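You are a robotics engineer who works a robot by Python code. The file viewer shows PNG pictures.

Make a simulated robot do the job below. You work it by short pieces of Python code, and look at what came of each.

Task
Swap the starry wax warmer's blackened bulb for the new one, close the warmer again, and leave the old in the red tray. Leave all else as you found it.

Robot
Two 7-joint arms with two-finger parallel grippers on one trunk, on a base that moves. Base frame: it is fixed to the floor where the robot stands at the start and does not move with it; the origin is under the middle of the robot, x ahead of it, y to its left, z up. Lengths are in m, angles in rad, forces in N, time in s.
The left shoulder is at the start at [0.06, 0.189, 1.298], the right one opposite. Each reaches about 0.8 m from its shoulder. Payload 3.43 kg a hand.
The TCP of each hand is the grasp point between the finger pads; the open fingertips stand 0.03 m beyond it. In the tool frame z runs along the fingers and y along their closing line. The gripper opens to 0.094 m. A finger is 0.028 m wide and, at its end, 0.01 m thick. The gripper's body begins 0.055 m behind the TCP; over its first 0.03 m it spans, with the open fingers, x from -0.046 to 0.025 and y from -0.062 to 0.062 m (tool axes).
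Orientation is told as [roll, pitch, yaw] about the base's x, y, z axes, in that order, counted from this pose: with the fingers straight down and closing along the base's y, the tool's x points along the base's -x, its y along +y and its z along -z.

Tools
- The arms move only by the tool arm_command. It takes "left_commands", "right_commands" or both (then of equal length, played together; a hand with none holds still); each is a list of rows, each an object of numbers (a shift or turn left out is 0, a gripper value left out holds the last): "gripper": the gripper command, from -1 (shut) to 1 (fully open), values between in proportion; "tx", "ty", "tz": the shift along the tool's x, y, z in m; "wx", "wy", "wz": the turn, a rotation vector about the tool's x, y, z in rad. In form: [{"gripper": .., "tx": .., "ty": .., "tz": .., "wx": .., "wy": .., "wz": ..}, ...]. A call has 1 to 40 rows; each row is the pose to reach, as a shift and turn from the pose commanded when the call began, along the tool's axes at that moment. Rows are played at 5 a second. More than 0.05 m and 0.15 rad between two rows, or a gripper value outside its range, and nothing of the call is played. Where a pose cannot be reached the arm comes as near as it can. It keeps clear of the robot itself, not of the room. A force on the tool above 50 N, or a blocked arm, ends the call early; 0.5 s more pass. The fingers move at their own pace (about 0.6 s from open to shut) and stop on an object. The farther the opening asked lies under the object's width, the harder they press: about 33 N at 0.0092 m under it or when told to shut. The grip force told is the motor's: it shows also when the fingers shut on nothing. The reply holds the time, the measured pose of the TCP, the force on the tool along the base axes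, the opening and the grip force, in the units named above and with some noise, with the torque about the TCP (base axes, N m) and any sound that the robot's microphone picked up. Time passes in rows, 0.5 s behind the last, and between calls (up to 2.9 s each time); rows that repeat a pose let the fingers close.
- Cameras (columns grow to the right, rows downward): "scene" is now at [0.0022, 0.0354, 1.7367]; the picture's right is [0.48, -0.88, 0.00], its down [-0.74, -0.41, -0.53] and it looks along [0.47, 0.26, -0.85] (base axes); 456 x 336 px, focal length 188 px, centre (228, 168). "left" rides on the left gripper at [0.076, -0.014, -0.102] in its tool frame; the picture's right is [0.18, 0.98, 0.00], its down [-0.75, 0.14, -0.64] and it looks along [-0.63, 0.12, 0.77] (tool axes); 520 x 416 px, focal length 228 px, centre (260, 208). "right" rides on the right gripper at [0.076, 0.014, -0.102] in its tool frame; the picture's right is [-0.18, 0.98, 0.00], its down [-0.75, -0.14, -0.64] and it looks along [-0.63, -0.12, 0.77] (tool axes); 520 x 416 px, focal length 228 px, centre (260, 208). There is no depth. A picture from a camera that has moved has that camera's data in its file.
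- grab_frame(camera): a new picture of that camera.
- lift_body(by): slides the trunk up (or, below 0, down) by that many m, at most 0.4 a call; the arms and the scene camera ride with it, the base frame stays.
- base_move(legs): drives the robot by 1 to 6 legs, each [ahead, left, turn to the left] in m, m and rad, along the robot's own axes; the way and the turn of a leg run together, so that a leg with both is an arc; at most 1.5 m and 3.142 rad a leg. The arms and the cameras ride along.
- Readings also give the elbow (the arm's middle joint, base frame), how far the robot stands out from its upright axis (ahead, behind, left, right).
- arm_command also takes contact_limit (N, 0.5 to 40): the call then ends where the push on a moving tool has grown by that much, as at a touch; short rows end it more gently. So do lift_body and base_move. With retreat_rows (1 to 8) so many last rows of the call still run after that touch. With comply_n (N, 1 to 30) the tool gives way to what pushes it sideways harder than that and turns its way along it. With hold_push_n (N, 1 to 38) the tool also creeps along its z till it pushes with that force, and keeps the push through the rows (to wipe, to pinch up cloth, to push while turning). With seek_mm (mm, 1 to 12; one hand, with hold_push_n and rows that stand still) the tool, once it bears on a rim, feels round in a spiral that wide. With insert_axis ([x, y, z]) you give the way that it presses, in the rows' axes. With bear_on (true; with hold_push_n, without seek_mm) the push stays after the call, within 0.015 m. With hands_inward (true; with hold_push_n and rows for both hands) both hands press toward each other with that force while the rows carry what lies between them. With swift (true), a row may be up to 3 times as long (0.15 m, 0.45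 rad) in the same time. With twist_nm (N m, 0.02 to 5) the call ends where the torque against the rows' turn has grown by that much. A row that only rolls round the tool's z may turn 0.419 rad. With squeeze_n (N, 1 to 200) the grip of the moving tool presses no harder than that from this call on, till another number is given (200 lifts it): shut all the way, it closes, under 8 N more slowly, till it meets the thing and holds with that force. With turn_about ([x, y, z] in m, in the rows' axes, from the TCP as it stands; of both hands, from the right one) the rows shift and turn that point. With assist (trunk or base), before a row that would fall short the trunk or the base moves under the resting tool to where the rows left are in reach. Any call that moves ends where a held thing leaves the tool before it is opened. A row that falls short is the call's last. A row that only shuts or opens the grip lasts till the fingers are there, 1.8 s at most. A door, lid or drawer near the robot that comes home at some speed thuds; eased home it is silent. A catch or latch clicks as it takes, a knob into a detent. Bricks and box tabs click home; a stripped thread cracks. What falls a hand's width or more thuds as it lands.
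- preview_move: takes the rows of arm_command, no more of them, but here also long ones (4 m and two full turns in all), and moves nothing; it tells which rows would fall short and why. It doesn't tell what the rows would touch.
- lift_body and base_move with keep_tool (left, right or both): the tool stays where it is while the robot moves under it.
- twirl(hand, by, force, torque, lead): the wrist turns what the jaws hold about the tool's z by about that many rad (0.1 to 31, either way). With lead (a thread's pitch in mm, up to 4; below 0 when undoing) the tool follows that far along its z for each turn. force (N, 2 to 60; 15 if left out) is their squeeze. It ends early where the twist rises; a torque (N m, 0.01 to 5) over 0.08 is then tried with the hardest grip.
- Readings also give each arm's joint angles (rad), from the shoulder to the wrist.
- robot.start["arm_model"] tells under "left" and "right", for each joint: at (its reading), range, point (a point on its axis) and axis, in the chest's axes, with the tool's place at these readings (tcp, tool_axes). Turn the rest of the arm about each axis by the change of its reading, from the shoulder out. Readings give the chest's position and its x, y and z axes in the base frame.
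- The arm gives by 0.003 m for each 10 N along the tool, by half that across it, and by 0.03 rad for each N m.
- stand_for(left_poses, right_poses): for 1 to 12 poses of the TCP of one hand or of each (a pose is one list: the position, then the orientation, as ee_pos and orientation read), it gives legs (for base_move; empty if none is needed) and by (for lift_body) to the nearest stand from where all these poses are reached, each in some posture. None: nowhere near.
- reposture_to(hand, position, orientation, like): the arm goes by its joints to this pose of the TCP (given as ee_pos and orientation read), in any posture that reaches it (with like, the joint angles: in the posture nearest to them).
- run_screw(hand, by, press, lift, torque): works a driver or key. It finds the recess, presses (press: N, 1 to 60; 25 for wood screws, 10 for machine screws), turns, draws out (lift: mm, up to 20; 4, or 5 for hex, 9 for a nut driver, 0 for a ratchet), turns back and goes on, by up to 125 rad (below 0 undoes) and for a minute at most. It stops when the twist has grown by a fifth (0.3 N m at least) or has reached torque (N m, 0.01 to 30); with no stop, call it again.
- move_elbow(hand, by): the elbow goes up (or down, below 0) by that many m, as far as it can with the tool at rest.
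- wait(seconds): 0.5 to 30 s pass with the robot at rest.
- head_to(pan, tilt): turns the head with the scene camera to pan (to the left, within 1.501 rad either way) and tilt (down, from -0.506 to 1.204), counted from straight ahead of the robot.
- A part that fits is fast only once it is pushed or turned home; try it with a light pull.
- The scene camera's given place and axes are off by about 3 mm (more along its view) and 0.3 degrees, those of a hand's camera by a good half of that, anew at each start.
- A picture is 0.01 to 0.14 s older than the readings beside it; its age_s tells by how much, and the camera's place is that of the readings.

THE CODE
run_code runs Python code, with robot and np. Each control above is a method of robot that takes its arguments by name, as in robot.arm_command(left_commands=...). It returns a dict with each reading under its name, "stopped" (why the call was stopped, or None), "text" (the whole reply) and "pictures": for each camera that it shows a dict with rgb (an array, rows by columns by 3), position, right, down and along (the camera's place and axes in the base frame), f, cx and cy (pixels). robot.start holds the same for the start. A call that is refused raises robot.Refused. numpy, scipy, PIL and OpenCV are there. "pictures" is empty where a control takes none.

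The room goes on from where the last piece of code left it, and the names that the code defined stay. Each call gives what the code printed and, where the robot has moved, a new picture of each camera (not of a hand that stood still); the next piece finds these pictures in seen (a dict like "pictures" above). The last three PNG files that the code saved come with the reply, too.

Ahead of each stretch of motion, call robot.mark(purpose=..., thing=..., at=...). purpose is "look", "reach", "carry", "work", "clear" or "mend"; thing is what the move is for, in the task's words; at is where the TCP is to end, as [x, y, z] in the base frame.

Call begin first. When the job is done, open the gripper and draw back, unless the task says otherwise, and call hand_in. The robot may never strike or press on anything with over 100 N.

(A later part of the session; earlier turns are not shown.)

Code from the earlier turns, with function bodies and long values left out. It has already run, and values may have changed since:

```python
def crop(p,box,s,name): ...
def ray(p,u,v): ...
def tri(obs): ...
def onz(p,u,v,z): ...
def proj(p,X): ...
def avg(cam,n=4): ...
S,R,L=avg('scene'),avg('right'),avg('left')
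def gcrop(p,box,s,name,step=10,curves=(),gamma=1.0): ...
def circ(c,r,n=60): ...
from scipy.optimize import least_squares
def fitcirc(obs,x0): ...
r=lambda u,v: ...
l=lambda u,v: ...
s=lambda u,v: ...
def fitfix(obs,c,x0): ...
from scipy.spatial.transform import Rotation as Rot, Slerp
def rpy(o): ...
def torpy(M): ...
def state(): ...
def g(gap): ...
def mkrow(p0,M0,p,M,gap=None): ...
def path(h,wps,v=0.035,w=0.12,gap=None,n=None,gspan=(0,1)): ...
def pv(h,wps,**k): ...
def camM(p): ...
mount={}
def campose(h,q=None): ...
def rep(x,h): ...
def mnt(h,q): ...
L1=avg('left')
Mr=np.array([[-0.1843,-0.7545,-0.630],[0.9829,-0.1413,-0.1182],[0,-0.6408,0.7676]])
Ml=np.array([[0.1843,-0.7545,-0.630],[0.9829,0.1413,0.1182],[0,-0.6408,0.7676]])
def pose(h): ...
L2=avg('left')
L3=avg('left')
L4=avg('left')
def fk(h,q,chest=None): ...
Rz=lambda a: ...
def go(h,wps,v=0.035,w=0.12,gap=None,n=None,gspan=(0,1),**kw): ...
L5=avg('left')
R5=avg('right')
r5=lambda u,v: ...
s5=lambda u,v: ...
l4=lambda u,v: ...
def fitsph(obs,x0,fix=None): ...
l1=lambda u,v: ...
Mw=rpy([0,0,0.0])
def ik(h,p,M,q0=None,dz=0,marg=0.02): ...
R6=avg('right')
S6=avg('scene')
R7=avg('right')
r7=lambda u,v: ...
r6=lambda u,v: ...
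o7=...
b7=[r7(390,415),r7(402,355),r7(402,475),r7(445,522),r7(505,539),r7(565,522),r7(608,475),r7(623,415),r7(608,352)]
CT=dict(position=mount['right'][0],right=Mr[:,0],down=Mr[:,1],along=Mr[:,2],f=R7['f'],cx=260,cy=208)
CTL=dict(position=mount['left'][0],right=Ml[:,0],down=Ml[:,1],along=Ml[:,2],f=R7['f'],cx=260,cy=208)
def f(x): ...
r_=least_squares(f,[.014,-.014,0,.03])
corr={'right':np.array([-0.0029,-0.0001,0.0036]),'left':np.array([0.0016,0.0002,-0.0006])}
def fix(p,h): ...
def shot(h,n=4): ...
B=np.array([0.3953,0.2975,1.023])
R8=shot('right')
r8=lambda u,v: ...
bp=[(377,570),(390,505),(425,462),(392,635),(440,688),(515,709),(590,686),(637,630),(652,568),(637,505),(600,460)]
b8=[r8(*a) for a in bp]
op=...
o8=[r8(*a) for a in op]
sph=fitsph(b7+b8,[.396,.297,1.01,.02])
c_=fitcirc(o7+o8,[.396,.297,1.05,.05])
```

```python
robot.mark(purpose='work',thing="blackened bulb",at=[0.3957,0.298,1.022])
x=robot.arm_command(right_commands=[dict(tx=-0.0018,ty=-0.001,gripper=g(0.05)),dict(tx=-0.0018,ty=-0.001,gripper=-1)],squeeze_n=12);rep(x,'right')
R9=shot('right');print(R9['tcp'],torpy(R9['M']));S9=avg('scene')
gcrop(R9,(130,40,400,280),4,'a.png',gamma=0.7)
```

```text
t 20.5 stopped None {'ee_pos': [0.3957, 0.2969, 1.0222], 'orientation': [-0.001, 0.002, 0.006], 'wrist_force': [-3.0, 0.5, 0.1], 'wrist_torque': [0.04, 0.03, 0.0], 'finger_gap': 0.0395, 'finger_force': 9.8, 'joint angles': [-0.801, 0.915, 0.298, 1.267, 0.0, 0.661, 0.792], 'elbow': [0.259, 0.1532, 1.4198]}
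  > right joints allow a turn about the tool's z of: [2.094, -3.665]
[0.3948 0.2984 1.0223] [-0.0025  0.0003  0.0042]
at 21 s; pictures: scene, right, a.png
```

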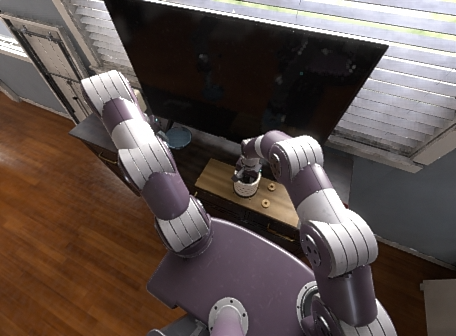

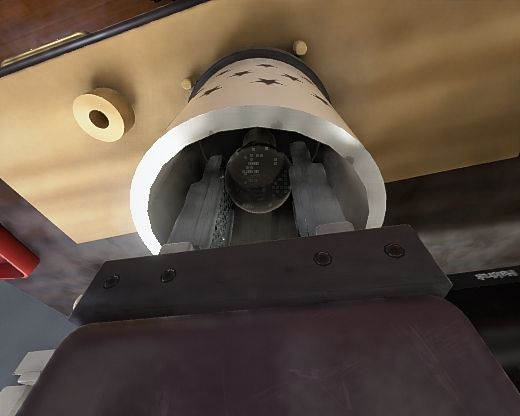

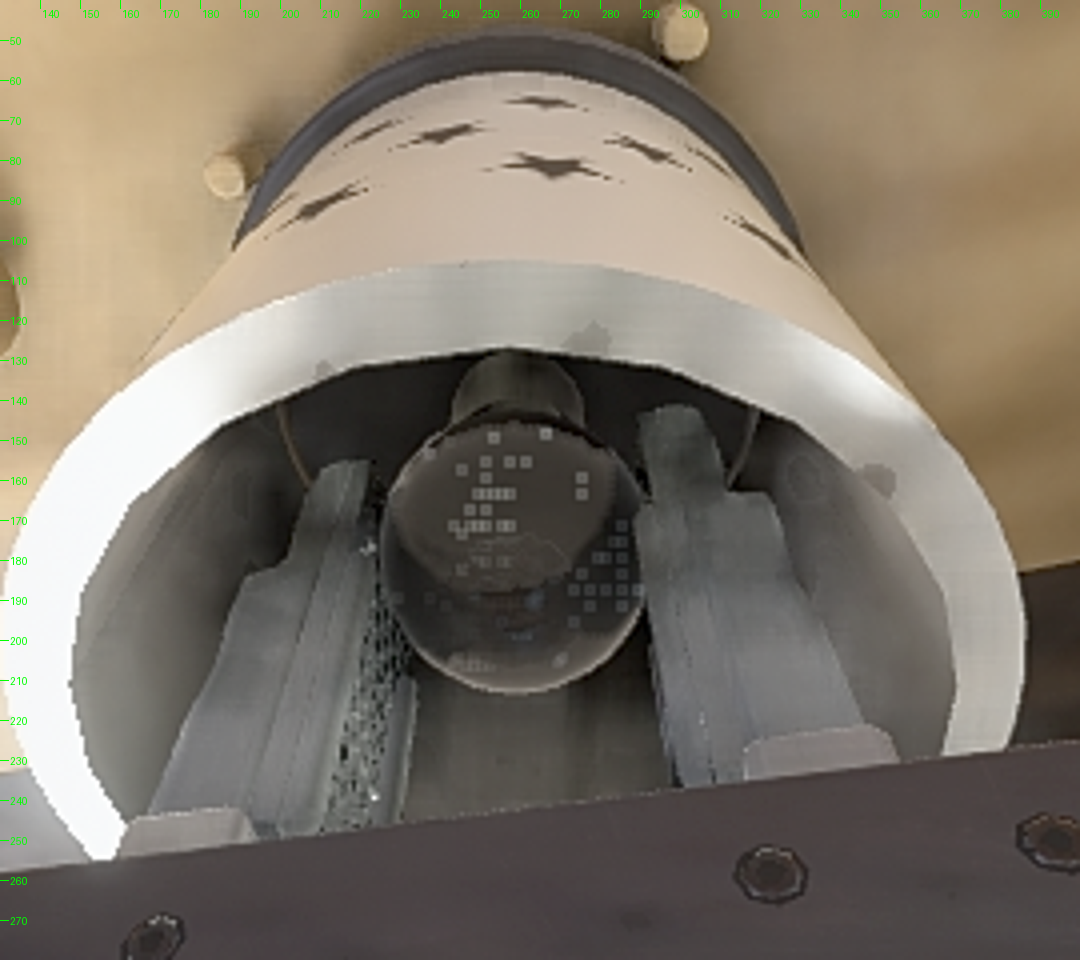

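```python
rows=[dict(tx=0.0009,tz=-0.0006*a/1.5,wz=-a) for a in [0.08,0.25,0.5,0.75,1.0,1.25,1.5]]
x=robot.arm_command(right_commands=rows,twist_nm=0.5);rep(x,'right')
R10=shot('right');print(R10['tcp'],torpy(R10['M']));S10=avg('scene')
gcrop(R10,(130,40,400,280),4,'a.png',gamma=0.7)
a=np.hstack([S9['rgb'][150:210,220:275],S10['rgb'][150:210,220:275]]);crop(a,(0,0,110,60),10,'b.png')
```

```text
t 22.7 stopped None {'ee_pos': [0.3934, 0.2988, 1.0227], 'orientation': [0.002, -0.006, 1.504], 'wrist_force': [-3.2, 4.0, -0.5], 'wrist_torque': [0.08, -0.01, -0.03], 'finger_gap': 0.0395, 'finger_force': 9.8, 'joint angles': [-0.803, 0.899, 0.316, 1.269, 0.01, 0.653, -0.714], 'elbow': [0.2578, 0.1545, 1.4214]}
  > right joints allow a turn about the tool's z of: [3.665, -2.269]
[0.3944 0.2997 1.0235] [ 0.0017 -0.0062  1.5051]
at 23 s; pictures: scene, right, a.png, b.png
```

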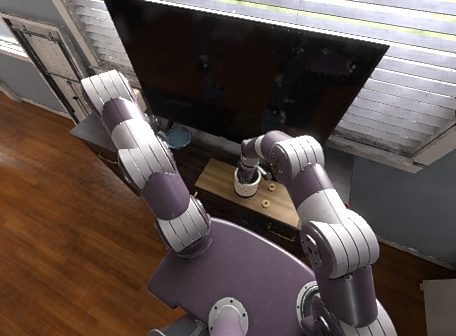

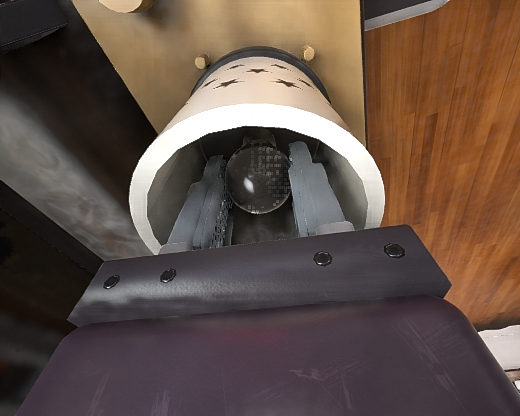

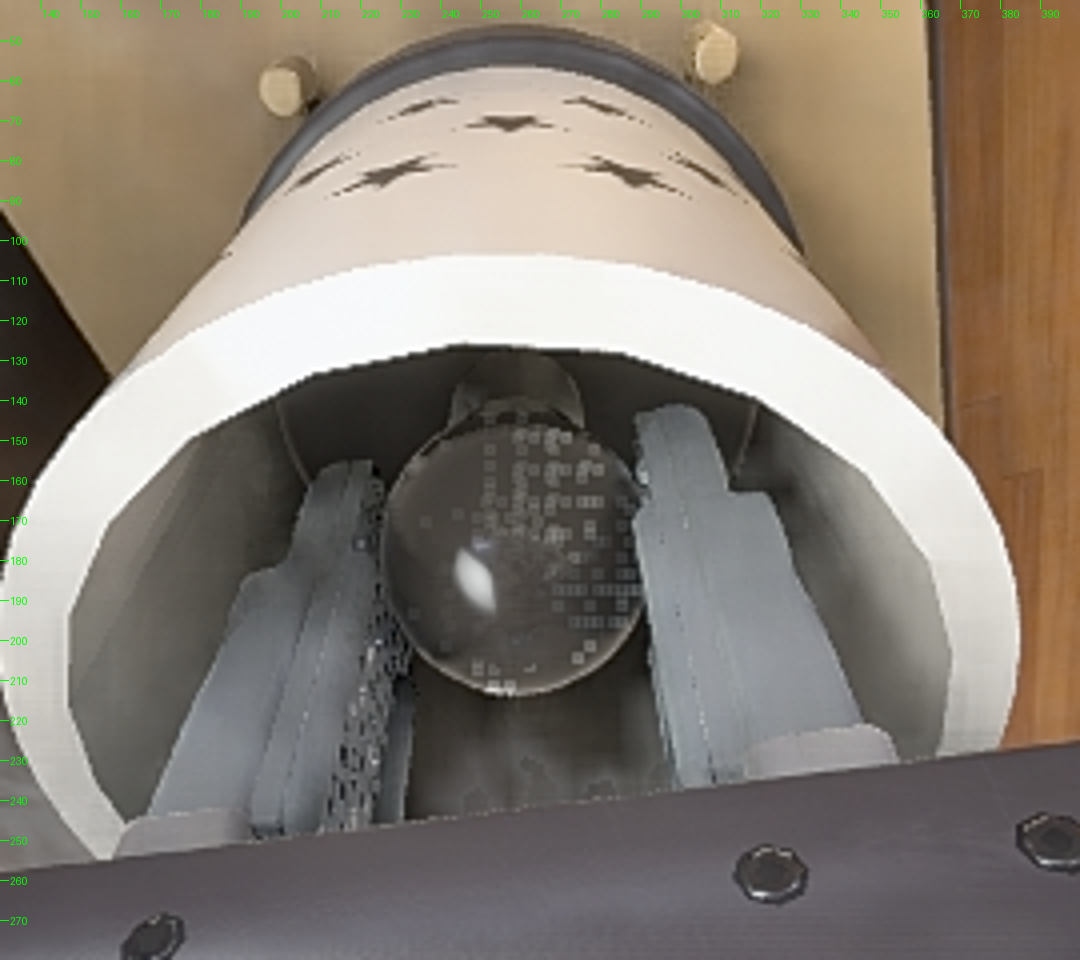

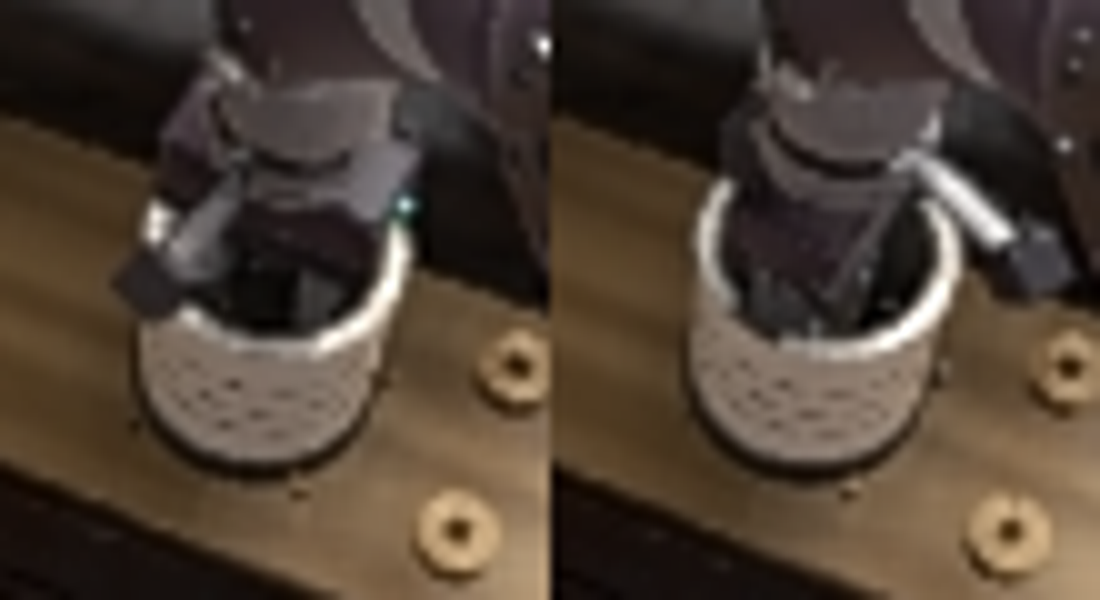

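```python
x=robot.twirl(hand='right',by=-22,force=12,lead=-2.5);rep(x,'right');print(x['left_finger_gap'])
R11=shot('right');print(R11['tcp'],torpy(R11['M']))
gcrop(R11,(130,40,400,280),4,'a.png',gamma=0.7)
```

```text
t 63.9 stopped it has come off its thread and is still held {'ee_pos': [0.3945, 0.2965, 1.0351], 'orientation': [0.008, -0.021, -2.831], 'wrist_force': [0.1, 0.1, 0.3], 'wrist_torque': [-0.04, 0.0, 0.0], 'finger_gap': 0.0395, 'finger_force': 9.7, 'joint angles': [-0.805, 0.836, 0.417, 1.178, 0.003, 0.728, -2.655], 'elbow': [0.2534, 0.1506, 1.4234]}
  > fingers rolled: -17.628
  > strokes: 7
  > stopped: it has come off its thread and is still held
0.0065
[0.3947 0.2968 1.0351] [ 0.0083 -0.0189 -2.8285]
at 64 s; pictures: scene, right, a.png
```

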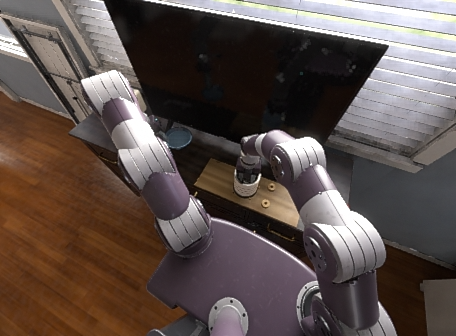

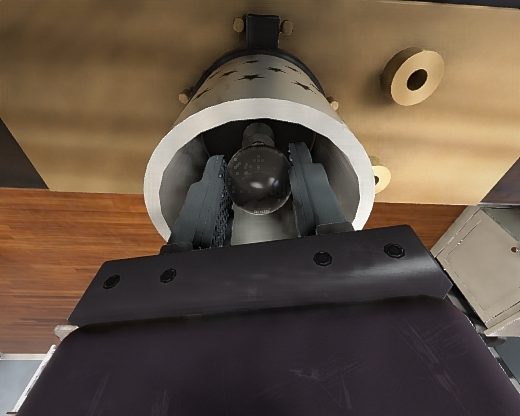

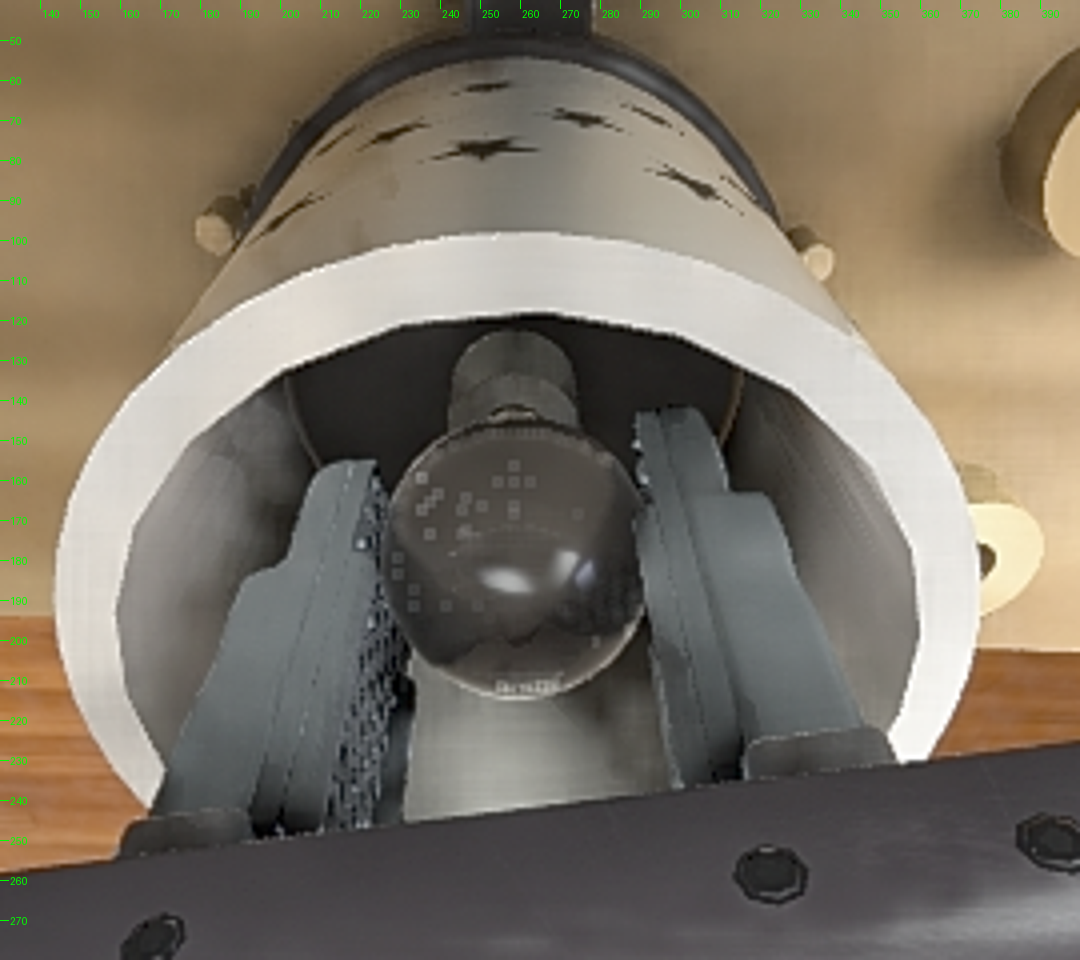

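```python
p,M,_=pose('right');Mup=rpy([0,0,torpy(M)[2]-0.35])
robot.mark(purpose='carry',thing="old bulb",at=[0.45,-0.10,0.955])
x=go('right',[(p+[0,0,0.025],M),([0.3947,0.297,1.135],Mup)],v=0.022)
R12=shot('right');print(R12['tcp'],torpy(R12['M']));S12=avg('scene');L12=shot('left')
gcrop(R12,(160,30,380,240),5,'a.png',gamma=0.6)
gcrop(S12,(280,130,370,250),9,'b.png',gamma=0.7)
gcrop(L12,(0,0,300,260),3.5,'c.png',step=20,gamma=0.7)
```

```text
t 65.7 stopped None {'ee_pos': [0.3941, 0.2984, 1.1345], 'orientation': [-0.003, 0.002, 3.103], 'wrist_force': [-0.2, 0.1, 0.7], 'wrist_torque': [-0.01, 0.0, 0.0], 'finger_gap': 0.0395, 'finger_force': 10.1, 'joint angles': [-0.806, 0.637, 0.361, 1.258, 0.0, 0.88, -2.299], 'elbow': [0.2315, 0.1321, 1.4851]}
  > right joints allow a turn about the tool's z of: [5.236, -0.698]
[0.3943 0.2997 1.1337] [-0.0021 -0.0002  3.1011]
at 66 s; pictures: scene, right, a.png, b.png, c.png
```

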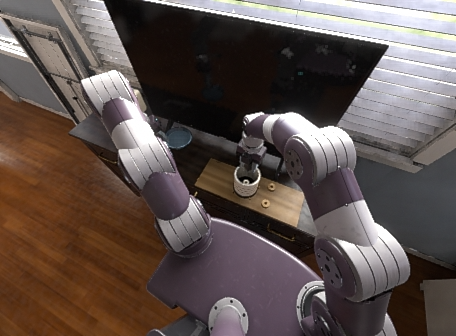

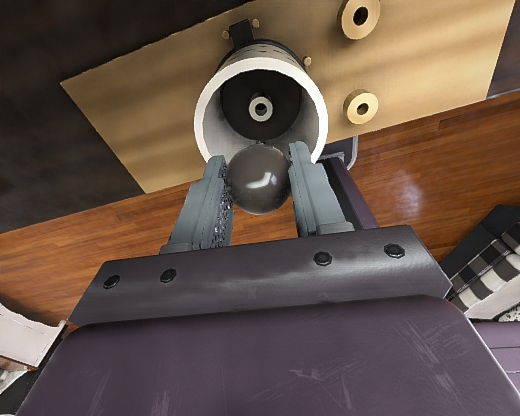

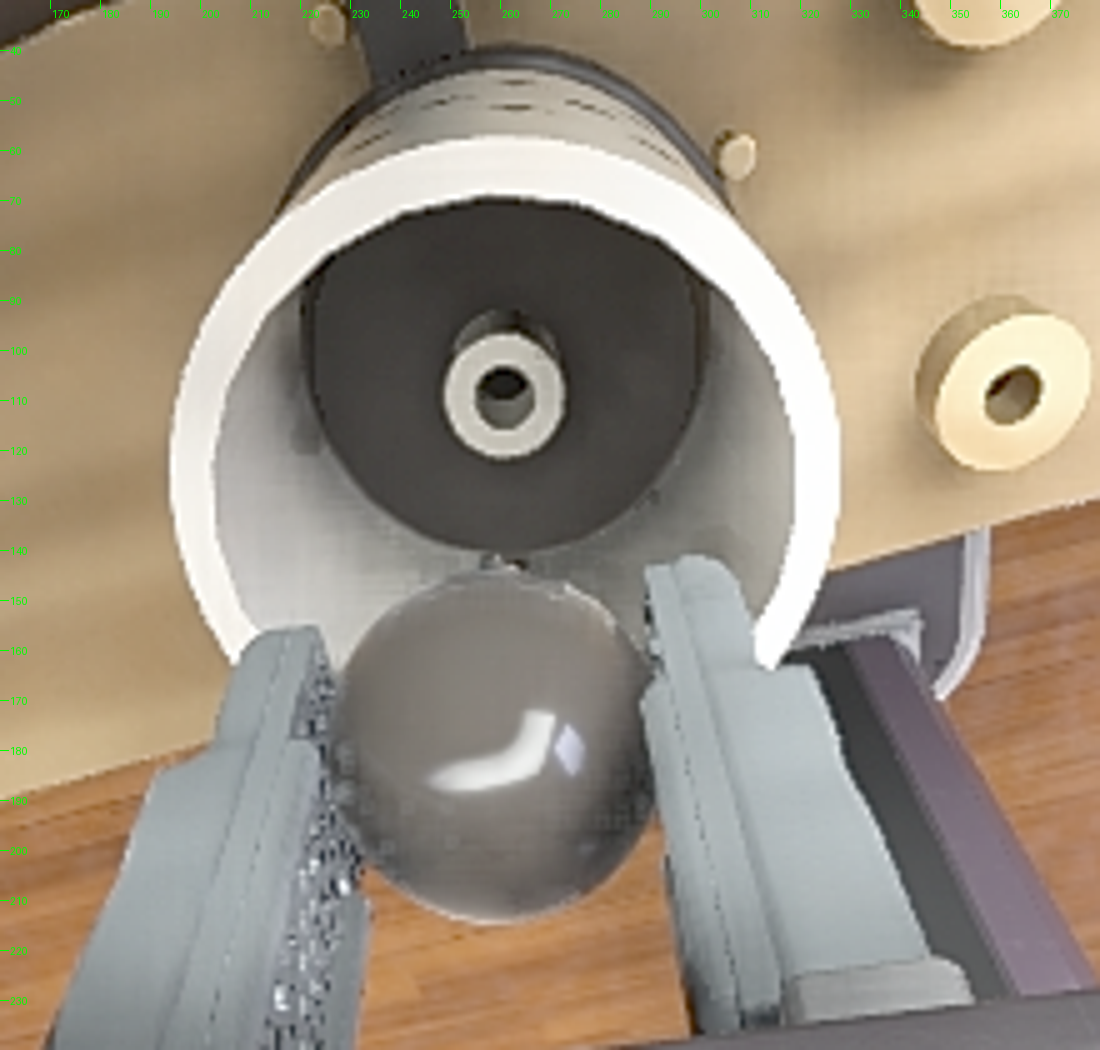

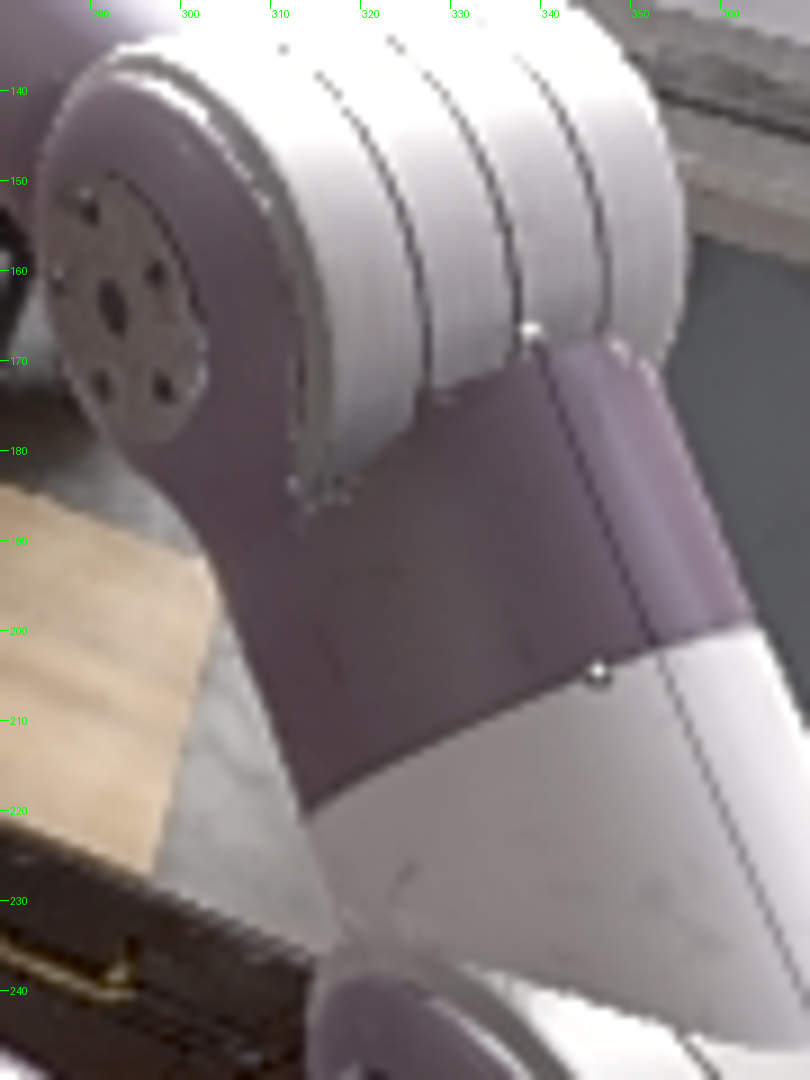

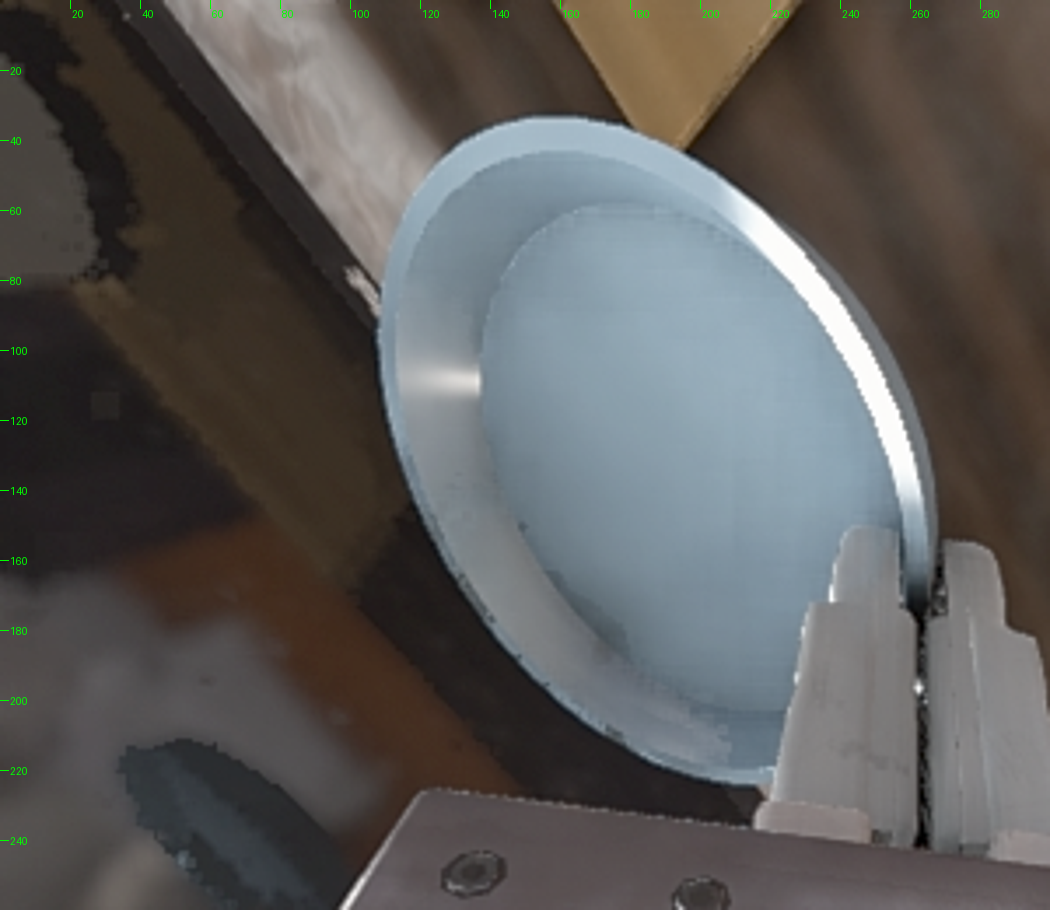

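```python
r12=lambda u,v:(R12,160+u/5,30+v/5); s6=lambda u,v:(S6,200+u/6,130+v/6); r0=lambda u,v:(R,130+u/3,40+v/3)
for z in [0.965,0.97,0.975,0.98]:print('socket',onz(*r12(504,397),z),np.linalg.norm(onz(*r12(476,397),z)-onz(*r12(533,397),z)),np.linalg.norm(onz(*r12(444,397),z)-onz(*r12(565,397),z)))
o12=[r12(169,470),r12(190,350),r12(280,215),r12(390,155),r12(505,136),r12(630,158),r12(740,225),r12(815,340),r12(841,465),r12(825,570),r12(785,655),r12(225,655),r12(183,565)]
print('sleeve',fitcirc(o7+o12,[.396,.297,1.05,.05]))
b12=[(CT,o[1],o[2]) for o in [r12(505,570),r12(420,592),r12(352,660),r12(332,750),r12(360,845),r12(430,905),r12(505,922),r12(590,900),r12(650,840),r12(640,640),r12(590,594)]]
print('globe in tool',fitsph(b12,[0,0,.01,.02],{3:.02}))
print('tray far-left',tri([s6(764,390),l1(235,376),r0(336,542)]))
print('tray far-right',tri([s6(895,457),l1(116,314),r0(198,552)]))
print('tray near-right',tri([s6(826,624),l1(20,30)]))
print('tray near-left',tri([s6(684,544),l1(170,98),r0(310,360)]))
print('table corner',tri([s6(862,712),r0(62,298),(S,170+978/7,120+780/7)]))
print('board corner',tri([s6(581,583),r0(382,225),r6(128,316)]),tri([r0(449,473),r6(265,585),l1(357,361),(R7,113,202)]))
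Rx=lambda a:Rot.from_euler('x',a).as_matrix();Ry=lambda a:Rot.from_euler('y',a).as_matrix()
for yaw,t in [(np.pi/2,-55),(2.75,55)]:
    Mt=rpy([0,np.radians(t),yaw]);G=np.array([0.455,-0.10,0.945]);pt=G-0.014*Mt[:,2];print(Mt[:,2],ik('right',pt,Mt))
    pv('right',[([0.42,0.15,1.125],Rot.from_matrix([Mup,Mt]).mean([.65,.35]).as_matrix()),(pt+[0,0,0.06],Mt),(pt,Mt)])
```

```text
socket [0.3895 0.2998 0.965 ] 0.01280976190254918 0.027170756338387073
socket [0.391  0.2994 0.97  ] 0.012614673994994849 0.026563508804372988
socket [0.3924 0.2991 0.975 ] 0.012322337440599494 0.02615129059912724
socket [0.3938 0.2988 0.98  ] 0.012104957662049023 0.025641567814780712
sleeve (array([0.3945, 0.2981, 1.053 , 0.0539]), array([ 0.3,  0.2,  0.9,  0.8,  0. , -0.1, -0.7, -0.2, -0.6, -0.3, -0.5,  0.3,  0. ,  0.3,  0.8,  0.4,  0.1,  0.3,  0.8,  0.1, -0.2, -0.2, -0.1,
       -0.9, -1. , -0.9, -0.5,  0.3,  0.2]))
globe in tool (array([0.0016, 0.0012, 0.0139, 0.02  ]), array([ 0.2,  0.2,  0.1, -0.4,  0. , -0. ,  0.1,  0.3, -0.1, -0.3,  0. , -0. ]))
tray far-left (array([ 0.5318, -0.0513,  0.9461]), [0.0027, 0.0013, 0.002])
tray far-right (array([ 0.5226, -0.1496,  0.9474]), [0.0012, 0.0012, 0.0006])
tray near-right (array([ 0.3783, -0.1314,  0.946 ]), [0.0024, 0.0024])
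tray near-left (array([ 0.3879, -0.0313,  0.9454]), [0.0037, 0.0018, 0.002])
table corner (array([ 0.3426, -0.1752,  0.9121]), [0.0023, 0.0032, 0.0015])
board corner (array([0.3286, 0.0225, 0.9267]), [0.0024, 0.0011, 0.002]) (array([0.5002, 0.0369, 0.9267]), [0.0004, 0.0016, 0.0021, 0.0018])
[ 0.      0.8192 -0.5736] (array([ 0.498,  1.434, -0.215,  1.689,  0.989,  0.94 , -2.932]), 0.0505)
right hand would fall short: row 11, 12, 13, 14, 15, 16, 17, 18, 19 (row 11: joint 6 at its end (1 is at the shoulder); short by 0.016 m and 0.052 rad; another posture of the arm reaches the last pose; with assist the robot looks for a place from which the rows are in reach)
[ 0.7571 -0.3126 -0.5736] (array([-0.073,  0.417,  1.638,  1.065, -2.674,  0.94 , -0.011]), 0.0003)
every row is in reach
at 66 s; pictures: scene
```

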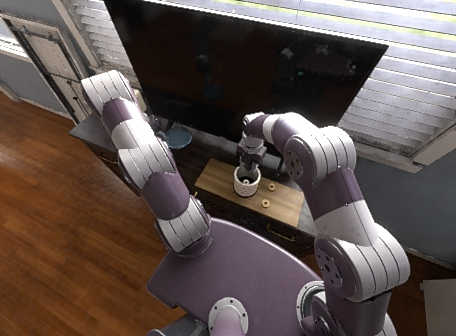

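```python
gcrop(S6,(300,30,400,150),8,'a.png',step=5)
gcrop(L1,(80,145,140,205),16,'b.png',step=5,gamma=0.7)
gcrop(R7,(95,222,155,272),16,'c.png',step=5,gamma=0.8)
print(tri([(S,330.6,31.6),(S6,388,46)]))
print(tri([(L,35,219),(L1,123,191),(L2,114,198.5),(L4,133,189)]))
```

```text
(array([0.6231, 0.0724, 1.5102]), [0.0002, 0.0002])
(array([0.6055, 0.0764, 0.979 ]), [0.0003, 0.0026, 0.0014, 0.001])
at 66 s; pictures: a.png, b.png, c.png
```

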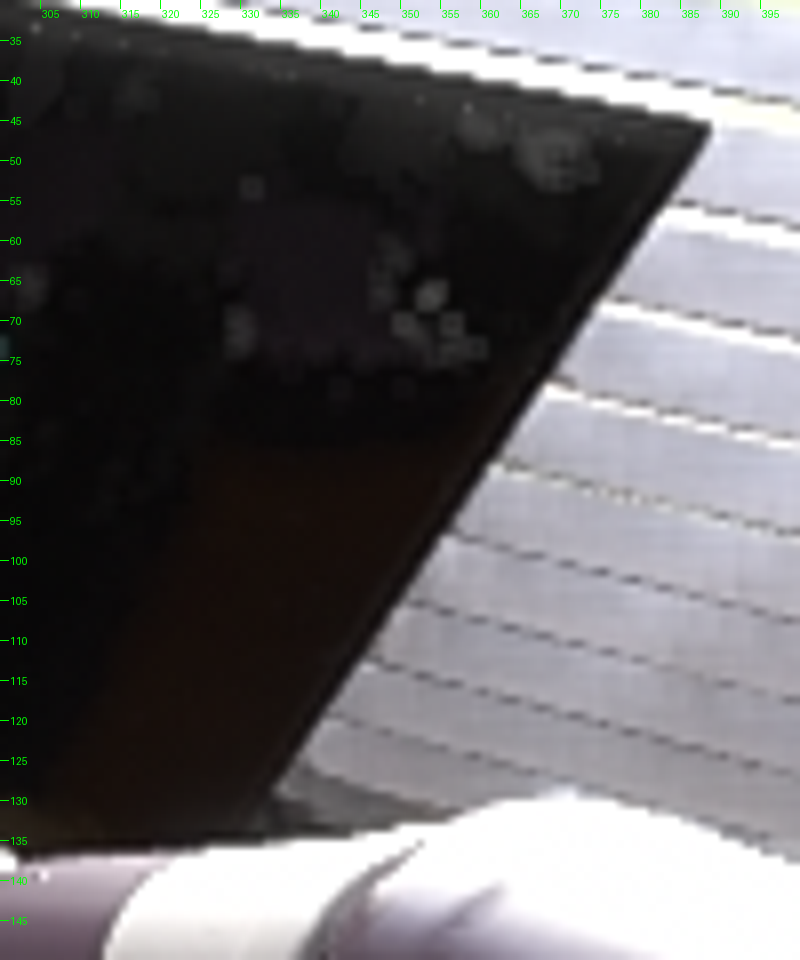

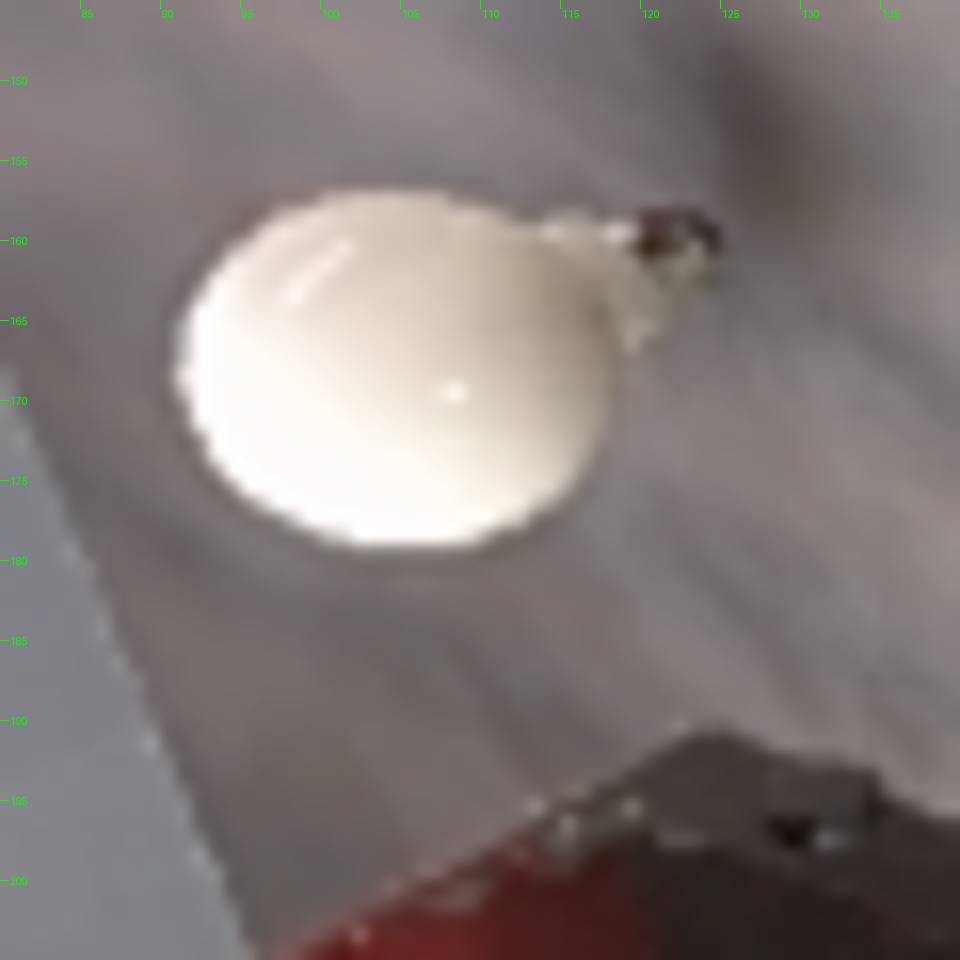

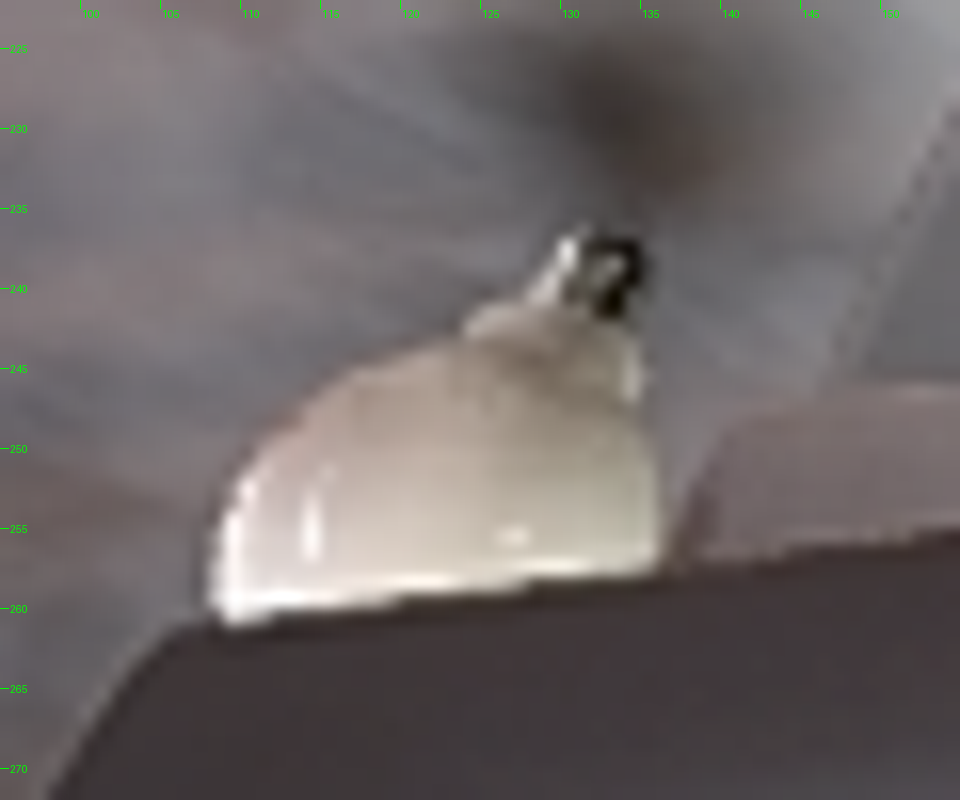

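```python
for yaw,t in [(1.3,-40),(1.1,-45),(1.1,-52),(0.9,-52),(0.7,-52)]:
    Mt=rpy([0,np.radians(t),yaw]);G=np.array([0.445,-0.103,0.945]);pt=G-0.014*Mt[:,2];print(yaw,t,Mt[:,2],ik('right',pt,Mt,q0=[.2,.9,.4,1.5,.8,.5,-2]))
    print(' cam',pt+Mt@CT['position'],'body',pt+Mt@[.025,0,-.055])
    pv('right',[([0.42,0.15,1.125],Rot.from_matrix([Mup,Mt]).mean([.6,.4]).as_matrix()),(pt+[0,0,0.06],Mt),(pt,Mt)])
```

```text
1.3 -40 [ 0.1719  0.6194 -0.766 ] (array([ 0.501,  0.964,  0.554,  1.357,  1.067,  0.797, -2.775]), 0.0)
 cam [ 0.3972 -0.2225  0.9842] body [ 0.428  -0.1642  0.9818]
every row is in reach
1.1 -45 [ 0.3207  0.6302 -0.7071] (array([ 0.55 ,  0.91 ,  0.687,  1.354,  1.306,  0.82 , -2.879]), 0.0)
 cam [ 0.3731 -0.2132  0.9729] body [ 0.4149 -0.1622  0.9761]
every row is in reach
1.1 -52 [ 0.3574  0.7023 -0.6157] (array([ 0.597,  1.02 ,  0.599,  1.359,  1.319,  0.94 , -2.94 ]), 0.0)
 cam [ 0.372  -0.2153  0.9567] body [ 0.4134 -0.1652  0.9678]
every row is in reach
0.9 -52 [ 0.4898  0.6173 -0.6157] (array([ 0.6  ,  0.837,  0.914,  1.265,  1.54 ,  0.906, -2.982]), 0.0)
 cam [ 0.3511 -0.1986  0.9567] body [ 0.4016 -0.1576  0.9678]
every row is in reach
0.7 -52 [ 0.6027  0.5077 -0.6157] (array([ 0.581,  0.636,  1.263,  1.115,  1.757,  0.879, -2.982]), 0.0)
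 cam [ 0.334  -0.178   0.9567] body [ 0.3916 -0.1479  0.9678]
every row is in reach
at 66 s; pictures: scene
```

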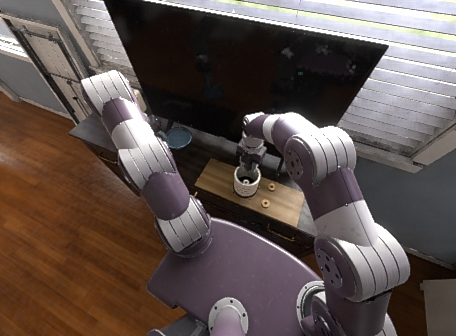

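```python
Mt=rpy([0,np.radians(-45),1.1]);G=np.array([0.447,-0.103,0.945]);pt=G-0.014*Mt[:,2]
robot.mark(purpose='carry',thing="old bulb",at=pt.tolist())
x=go('right',[([0.415,0.14,1.125],Rot.from_matrix([Mup,Mt]).mean([.55,.45]).as_matrix()),(pt+[0,0.01,0.075],Rot.from_matrix([Mup,Mt]).mean([.05,.95]).as_matrix()),(pt+[0,0,0.035],Mt)],w=0.13)
R13=shot('right');print(R13['tcp'],torpy(R13['M']));S13=avg('scene')
gcrop(R13,(60,40,460,300),2.8,'a.png',step=20,gamma=0.8)
gcrop(S13,(280,130,400,260),8,'b.png',gamma=0.7)
```

```text
t 69.8 stopped None {'ee_pos': [0.4428, -0.1153, 0.9907], 'orientation': [0.0, -0.789, 1.107], 'wrist_force': [-0.5, -0.6, -1.1], 'wrist_torque': [-0.01, 0.0, 0.0], 'finger_gap': 0.0395, 'finger_force': 9.8, 'joint angles': [0.552, 0.726, 0.829, 1.311, 1.232, 0.848, -2.775], 'elbow': [0.2852, -0.1883, 1.3908]}
  > right joints allow a turn about the tool's z of: [5.934, -0.524]
[ 0.4433 -0.1147  0.9913] [-0.001  -0.7887  1.1059]
at 70 s; pictures: scene, right, a.png, b.png
```

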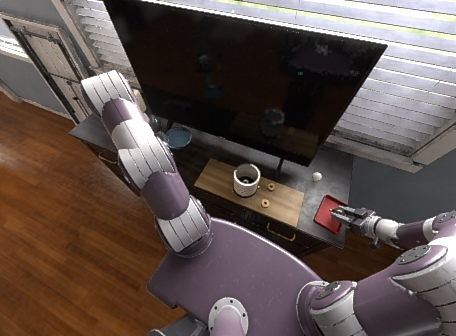

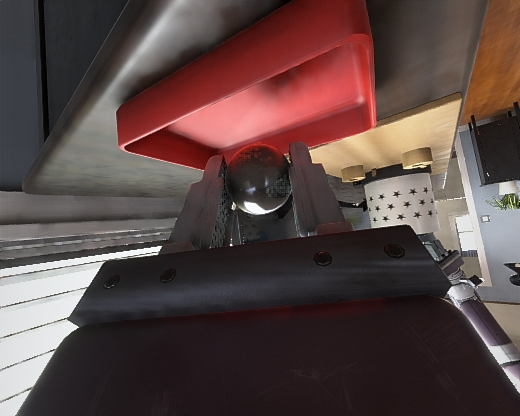

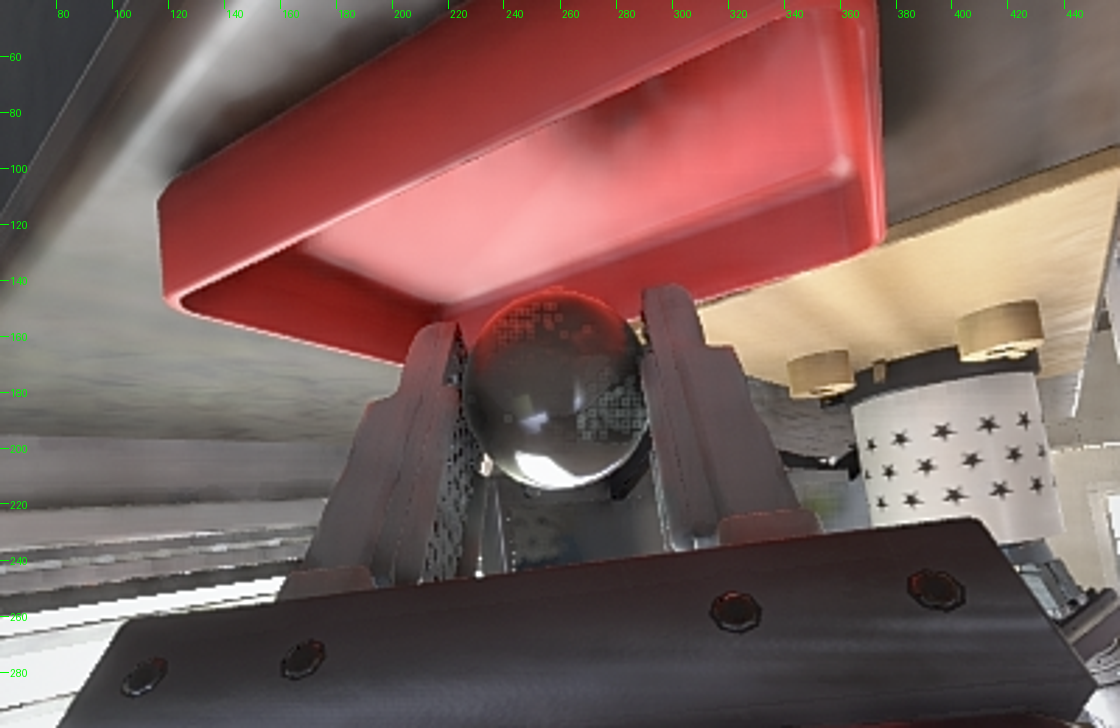

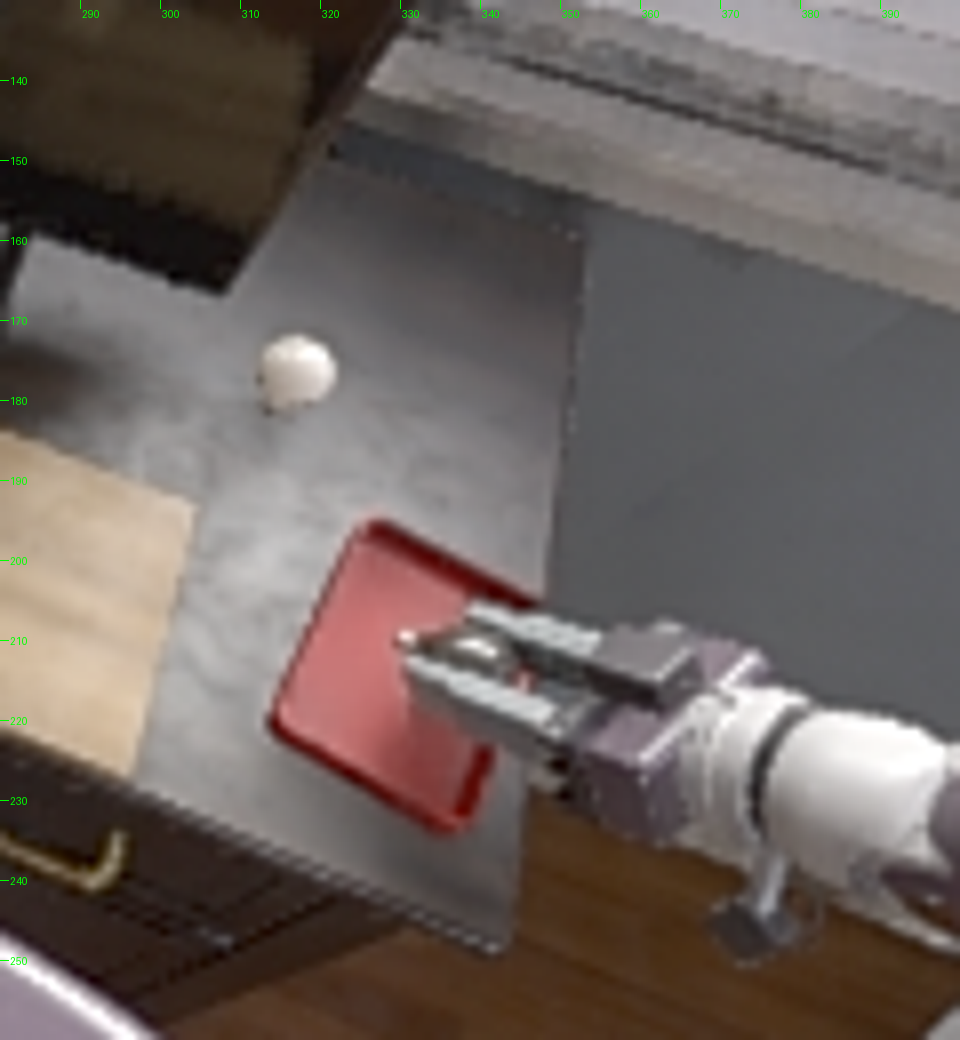

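```python
r13=lambda u,v:(R13,60+u/2.8,40+v/2.8)
print('rim',onz(*r13(880,243),0.946),onz(*r13(168,303),0.946),'floor',[onz(*r13(840,172),z) for z in (0.918,0.922,0.926)],[onz(*r13(440,305),z) for z in (0.918,0.922,0.926)])
hd=np.array([np.cos(1.1),np.sin(1.1),0])
x=go('right',[(pt+0.01*hd+[0,0,0.013],Mt),(pt+0.003*hd,Mt)],v=0.004,contact_limit=3)
R14=shot('right');print(R14['tcp'],torpy(R14['M']),R14['tcp']+R14['M']@[0.001,0,0.014]);S14=avg('scene')
gcrop(R14,(60,40,460,300),2.8,'a.png',step=20,gamma=0.8)
gcrop(S14,(280,130,400,260),8,'b.png',gamma=0.7)
```

```text
rim [ 0.3896 -0.0338  0.946 ] [ 0.5231 -0.146   0.946 ] floor [array([ 0.3971, -0.0213,  0.918 ]), array([ 0.3962, -0.0299,  0.922 ]), array([ 0.3953, -0.0385,  0.926 ])] [array([ 0.5369, -0.041 ,  0.918 ]), array([ 0.5298, -0.0487,  0.922 ]), array([ 0.5227, -0.0565,  0.926 ])]
t 73.1 stopped stopped in row 13 (right hand): the force on the tool changed by as much as was asked; the commanded pose now lies on the row's line, as far along as the tool got {'ee_pos': [0.4446, -0.1085, 0.9555], 'orientation': [-0.002, -0.785, 1.097], 'wrist_force': [0.1, 0.4, -0.4], 'wrist_torque': [0.01, 0.02, 0.04], 'finger_gap': 0.0395, 'finger_force': 9.9, 'joint angles': [0.534, 0.827, 0.85, 1.223, 1.283, 0.829, -2.819], 'elbow': [0.2928, -0.187, 1.3562]}
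  > right joints allow a turn about the tool's z of: [5.934, -0.524]
  > stopped in row 13 (right hand): the force on the tool changed by as much as was asked; the commanded pose now lies on the row's line, as far along as the tool got
[ 0.4445 -0.1085  0.9552] [-0.0031 -0.7861  1.0981] [ 0.4487 -0.1003  0.9446]
at 73 s; pictures: scene, right, a.png, b.png
```

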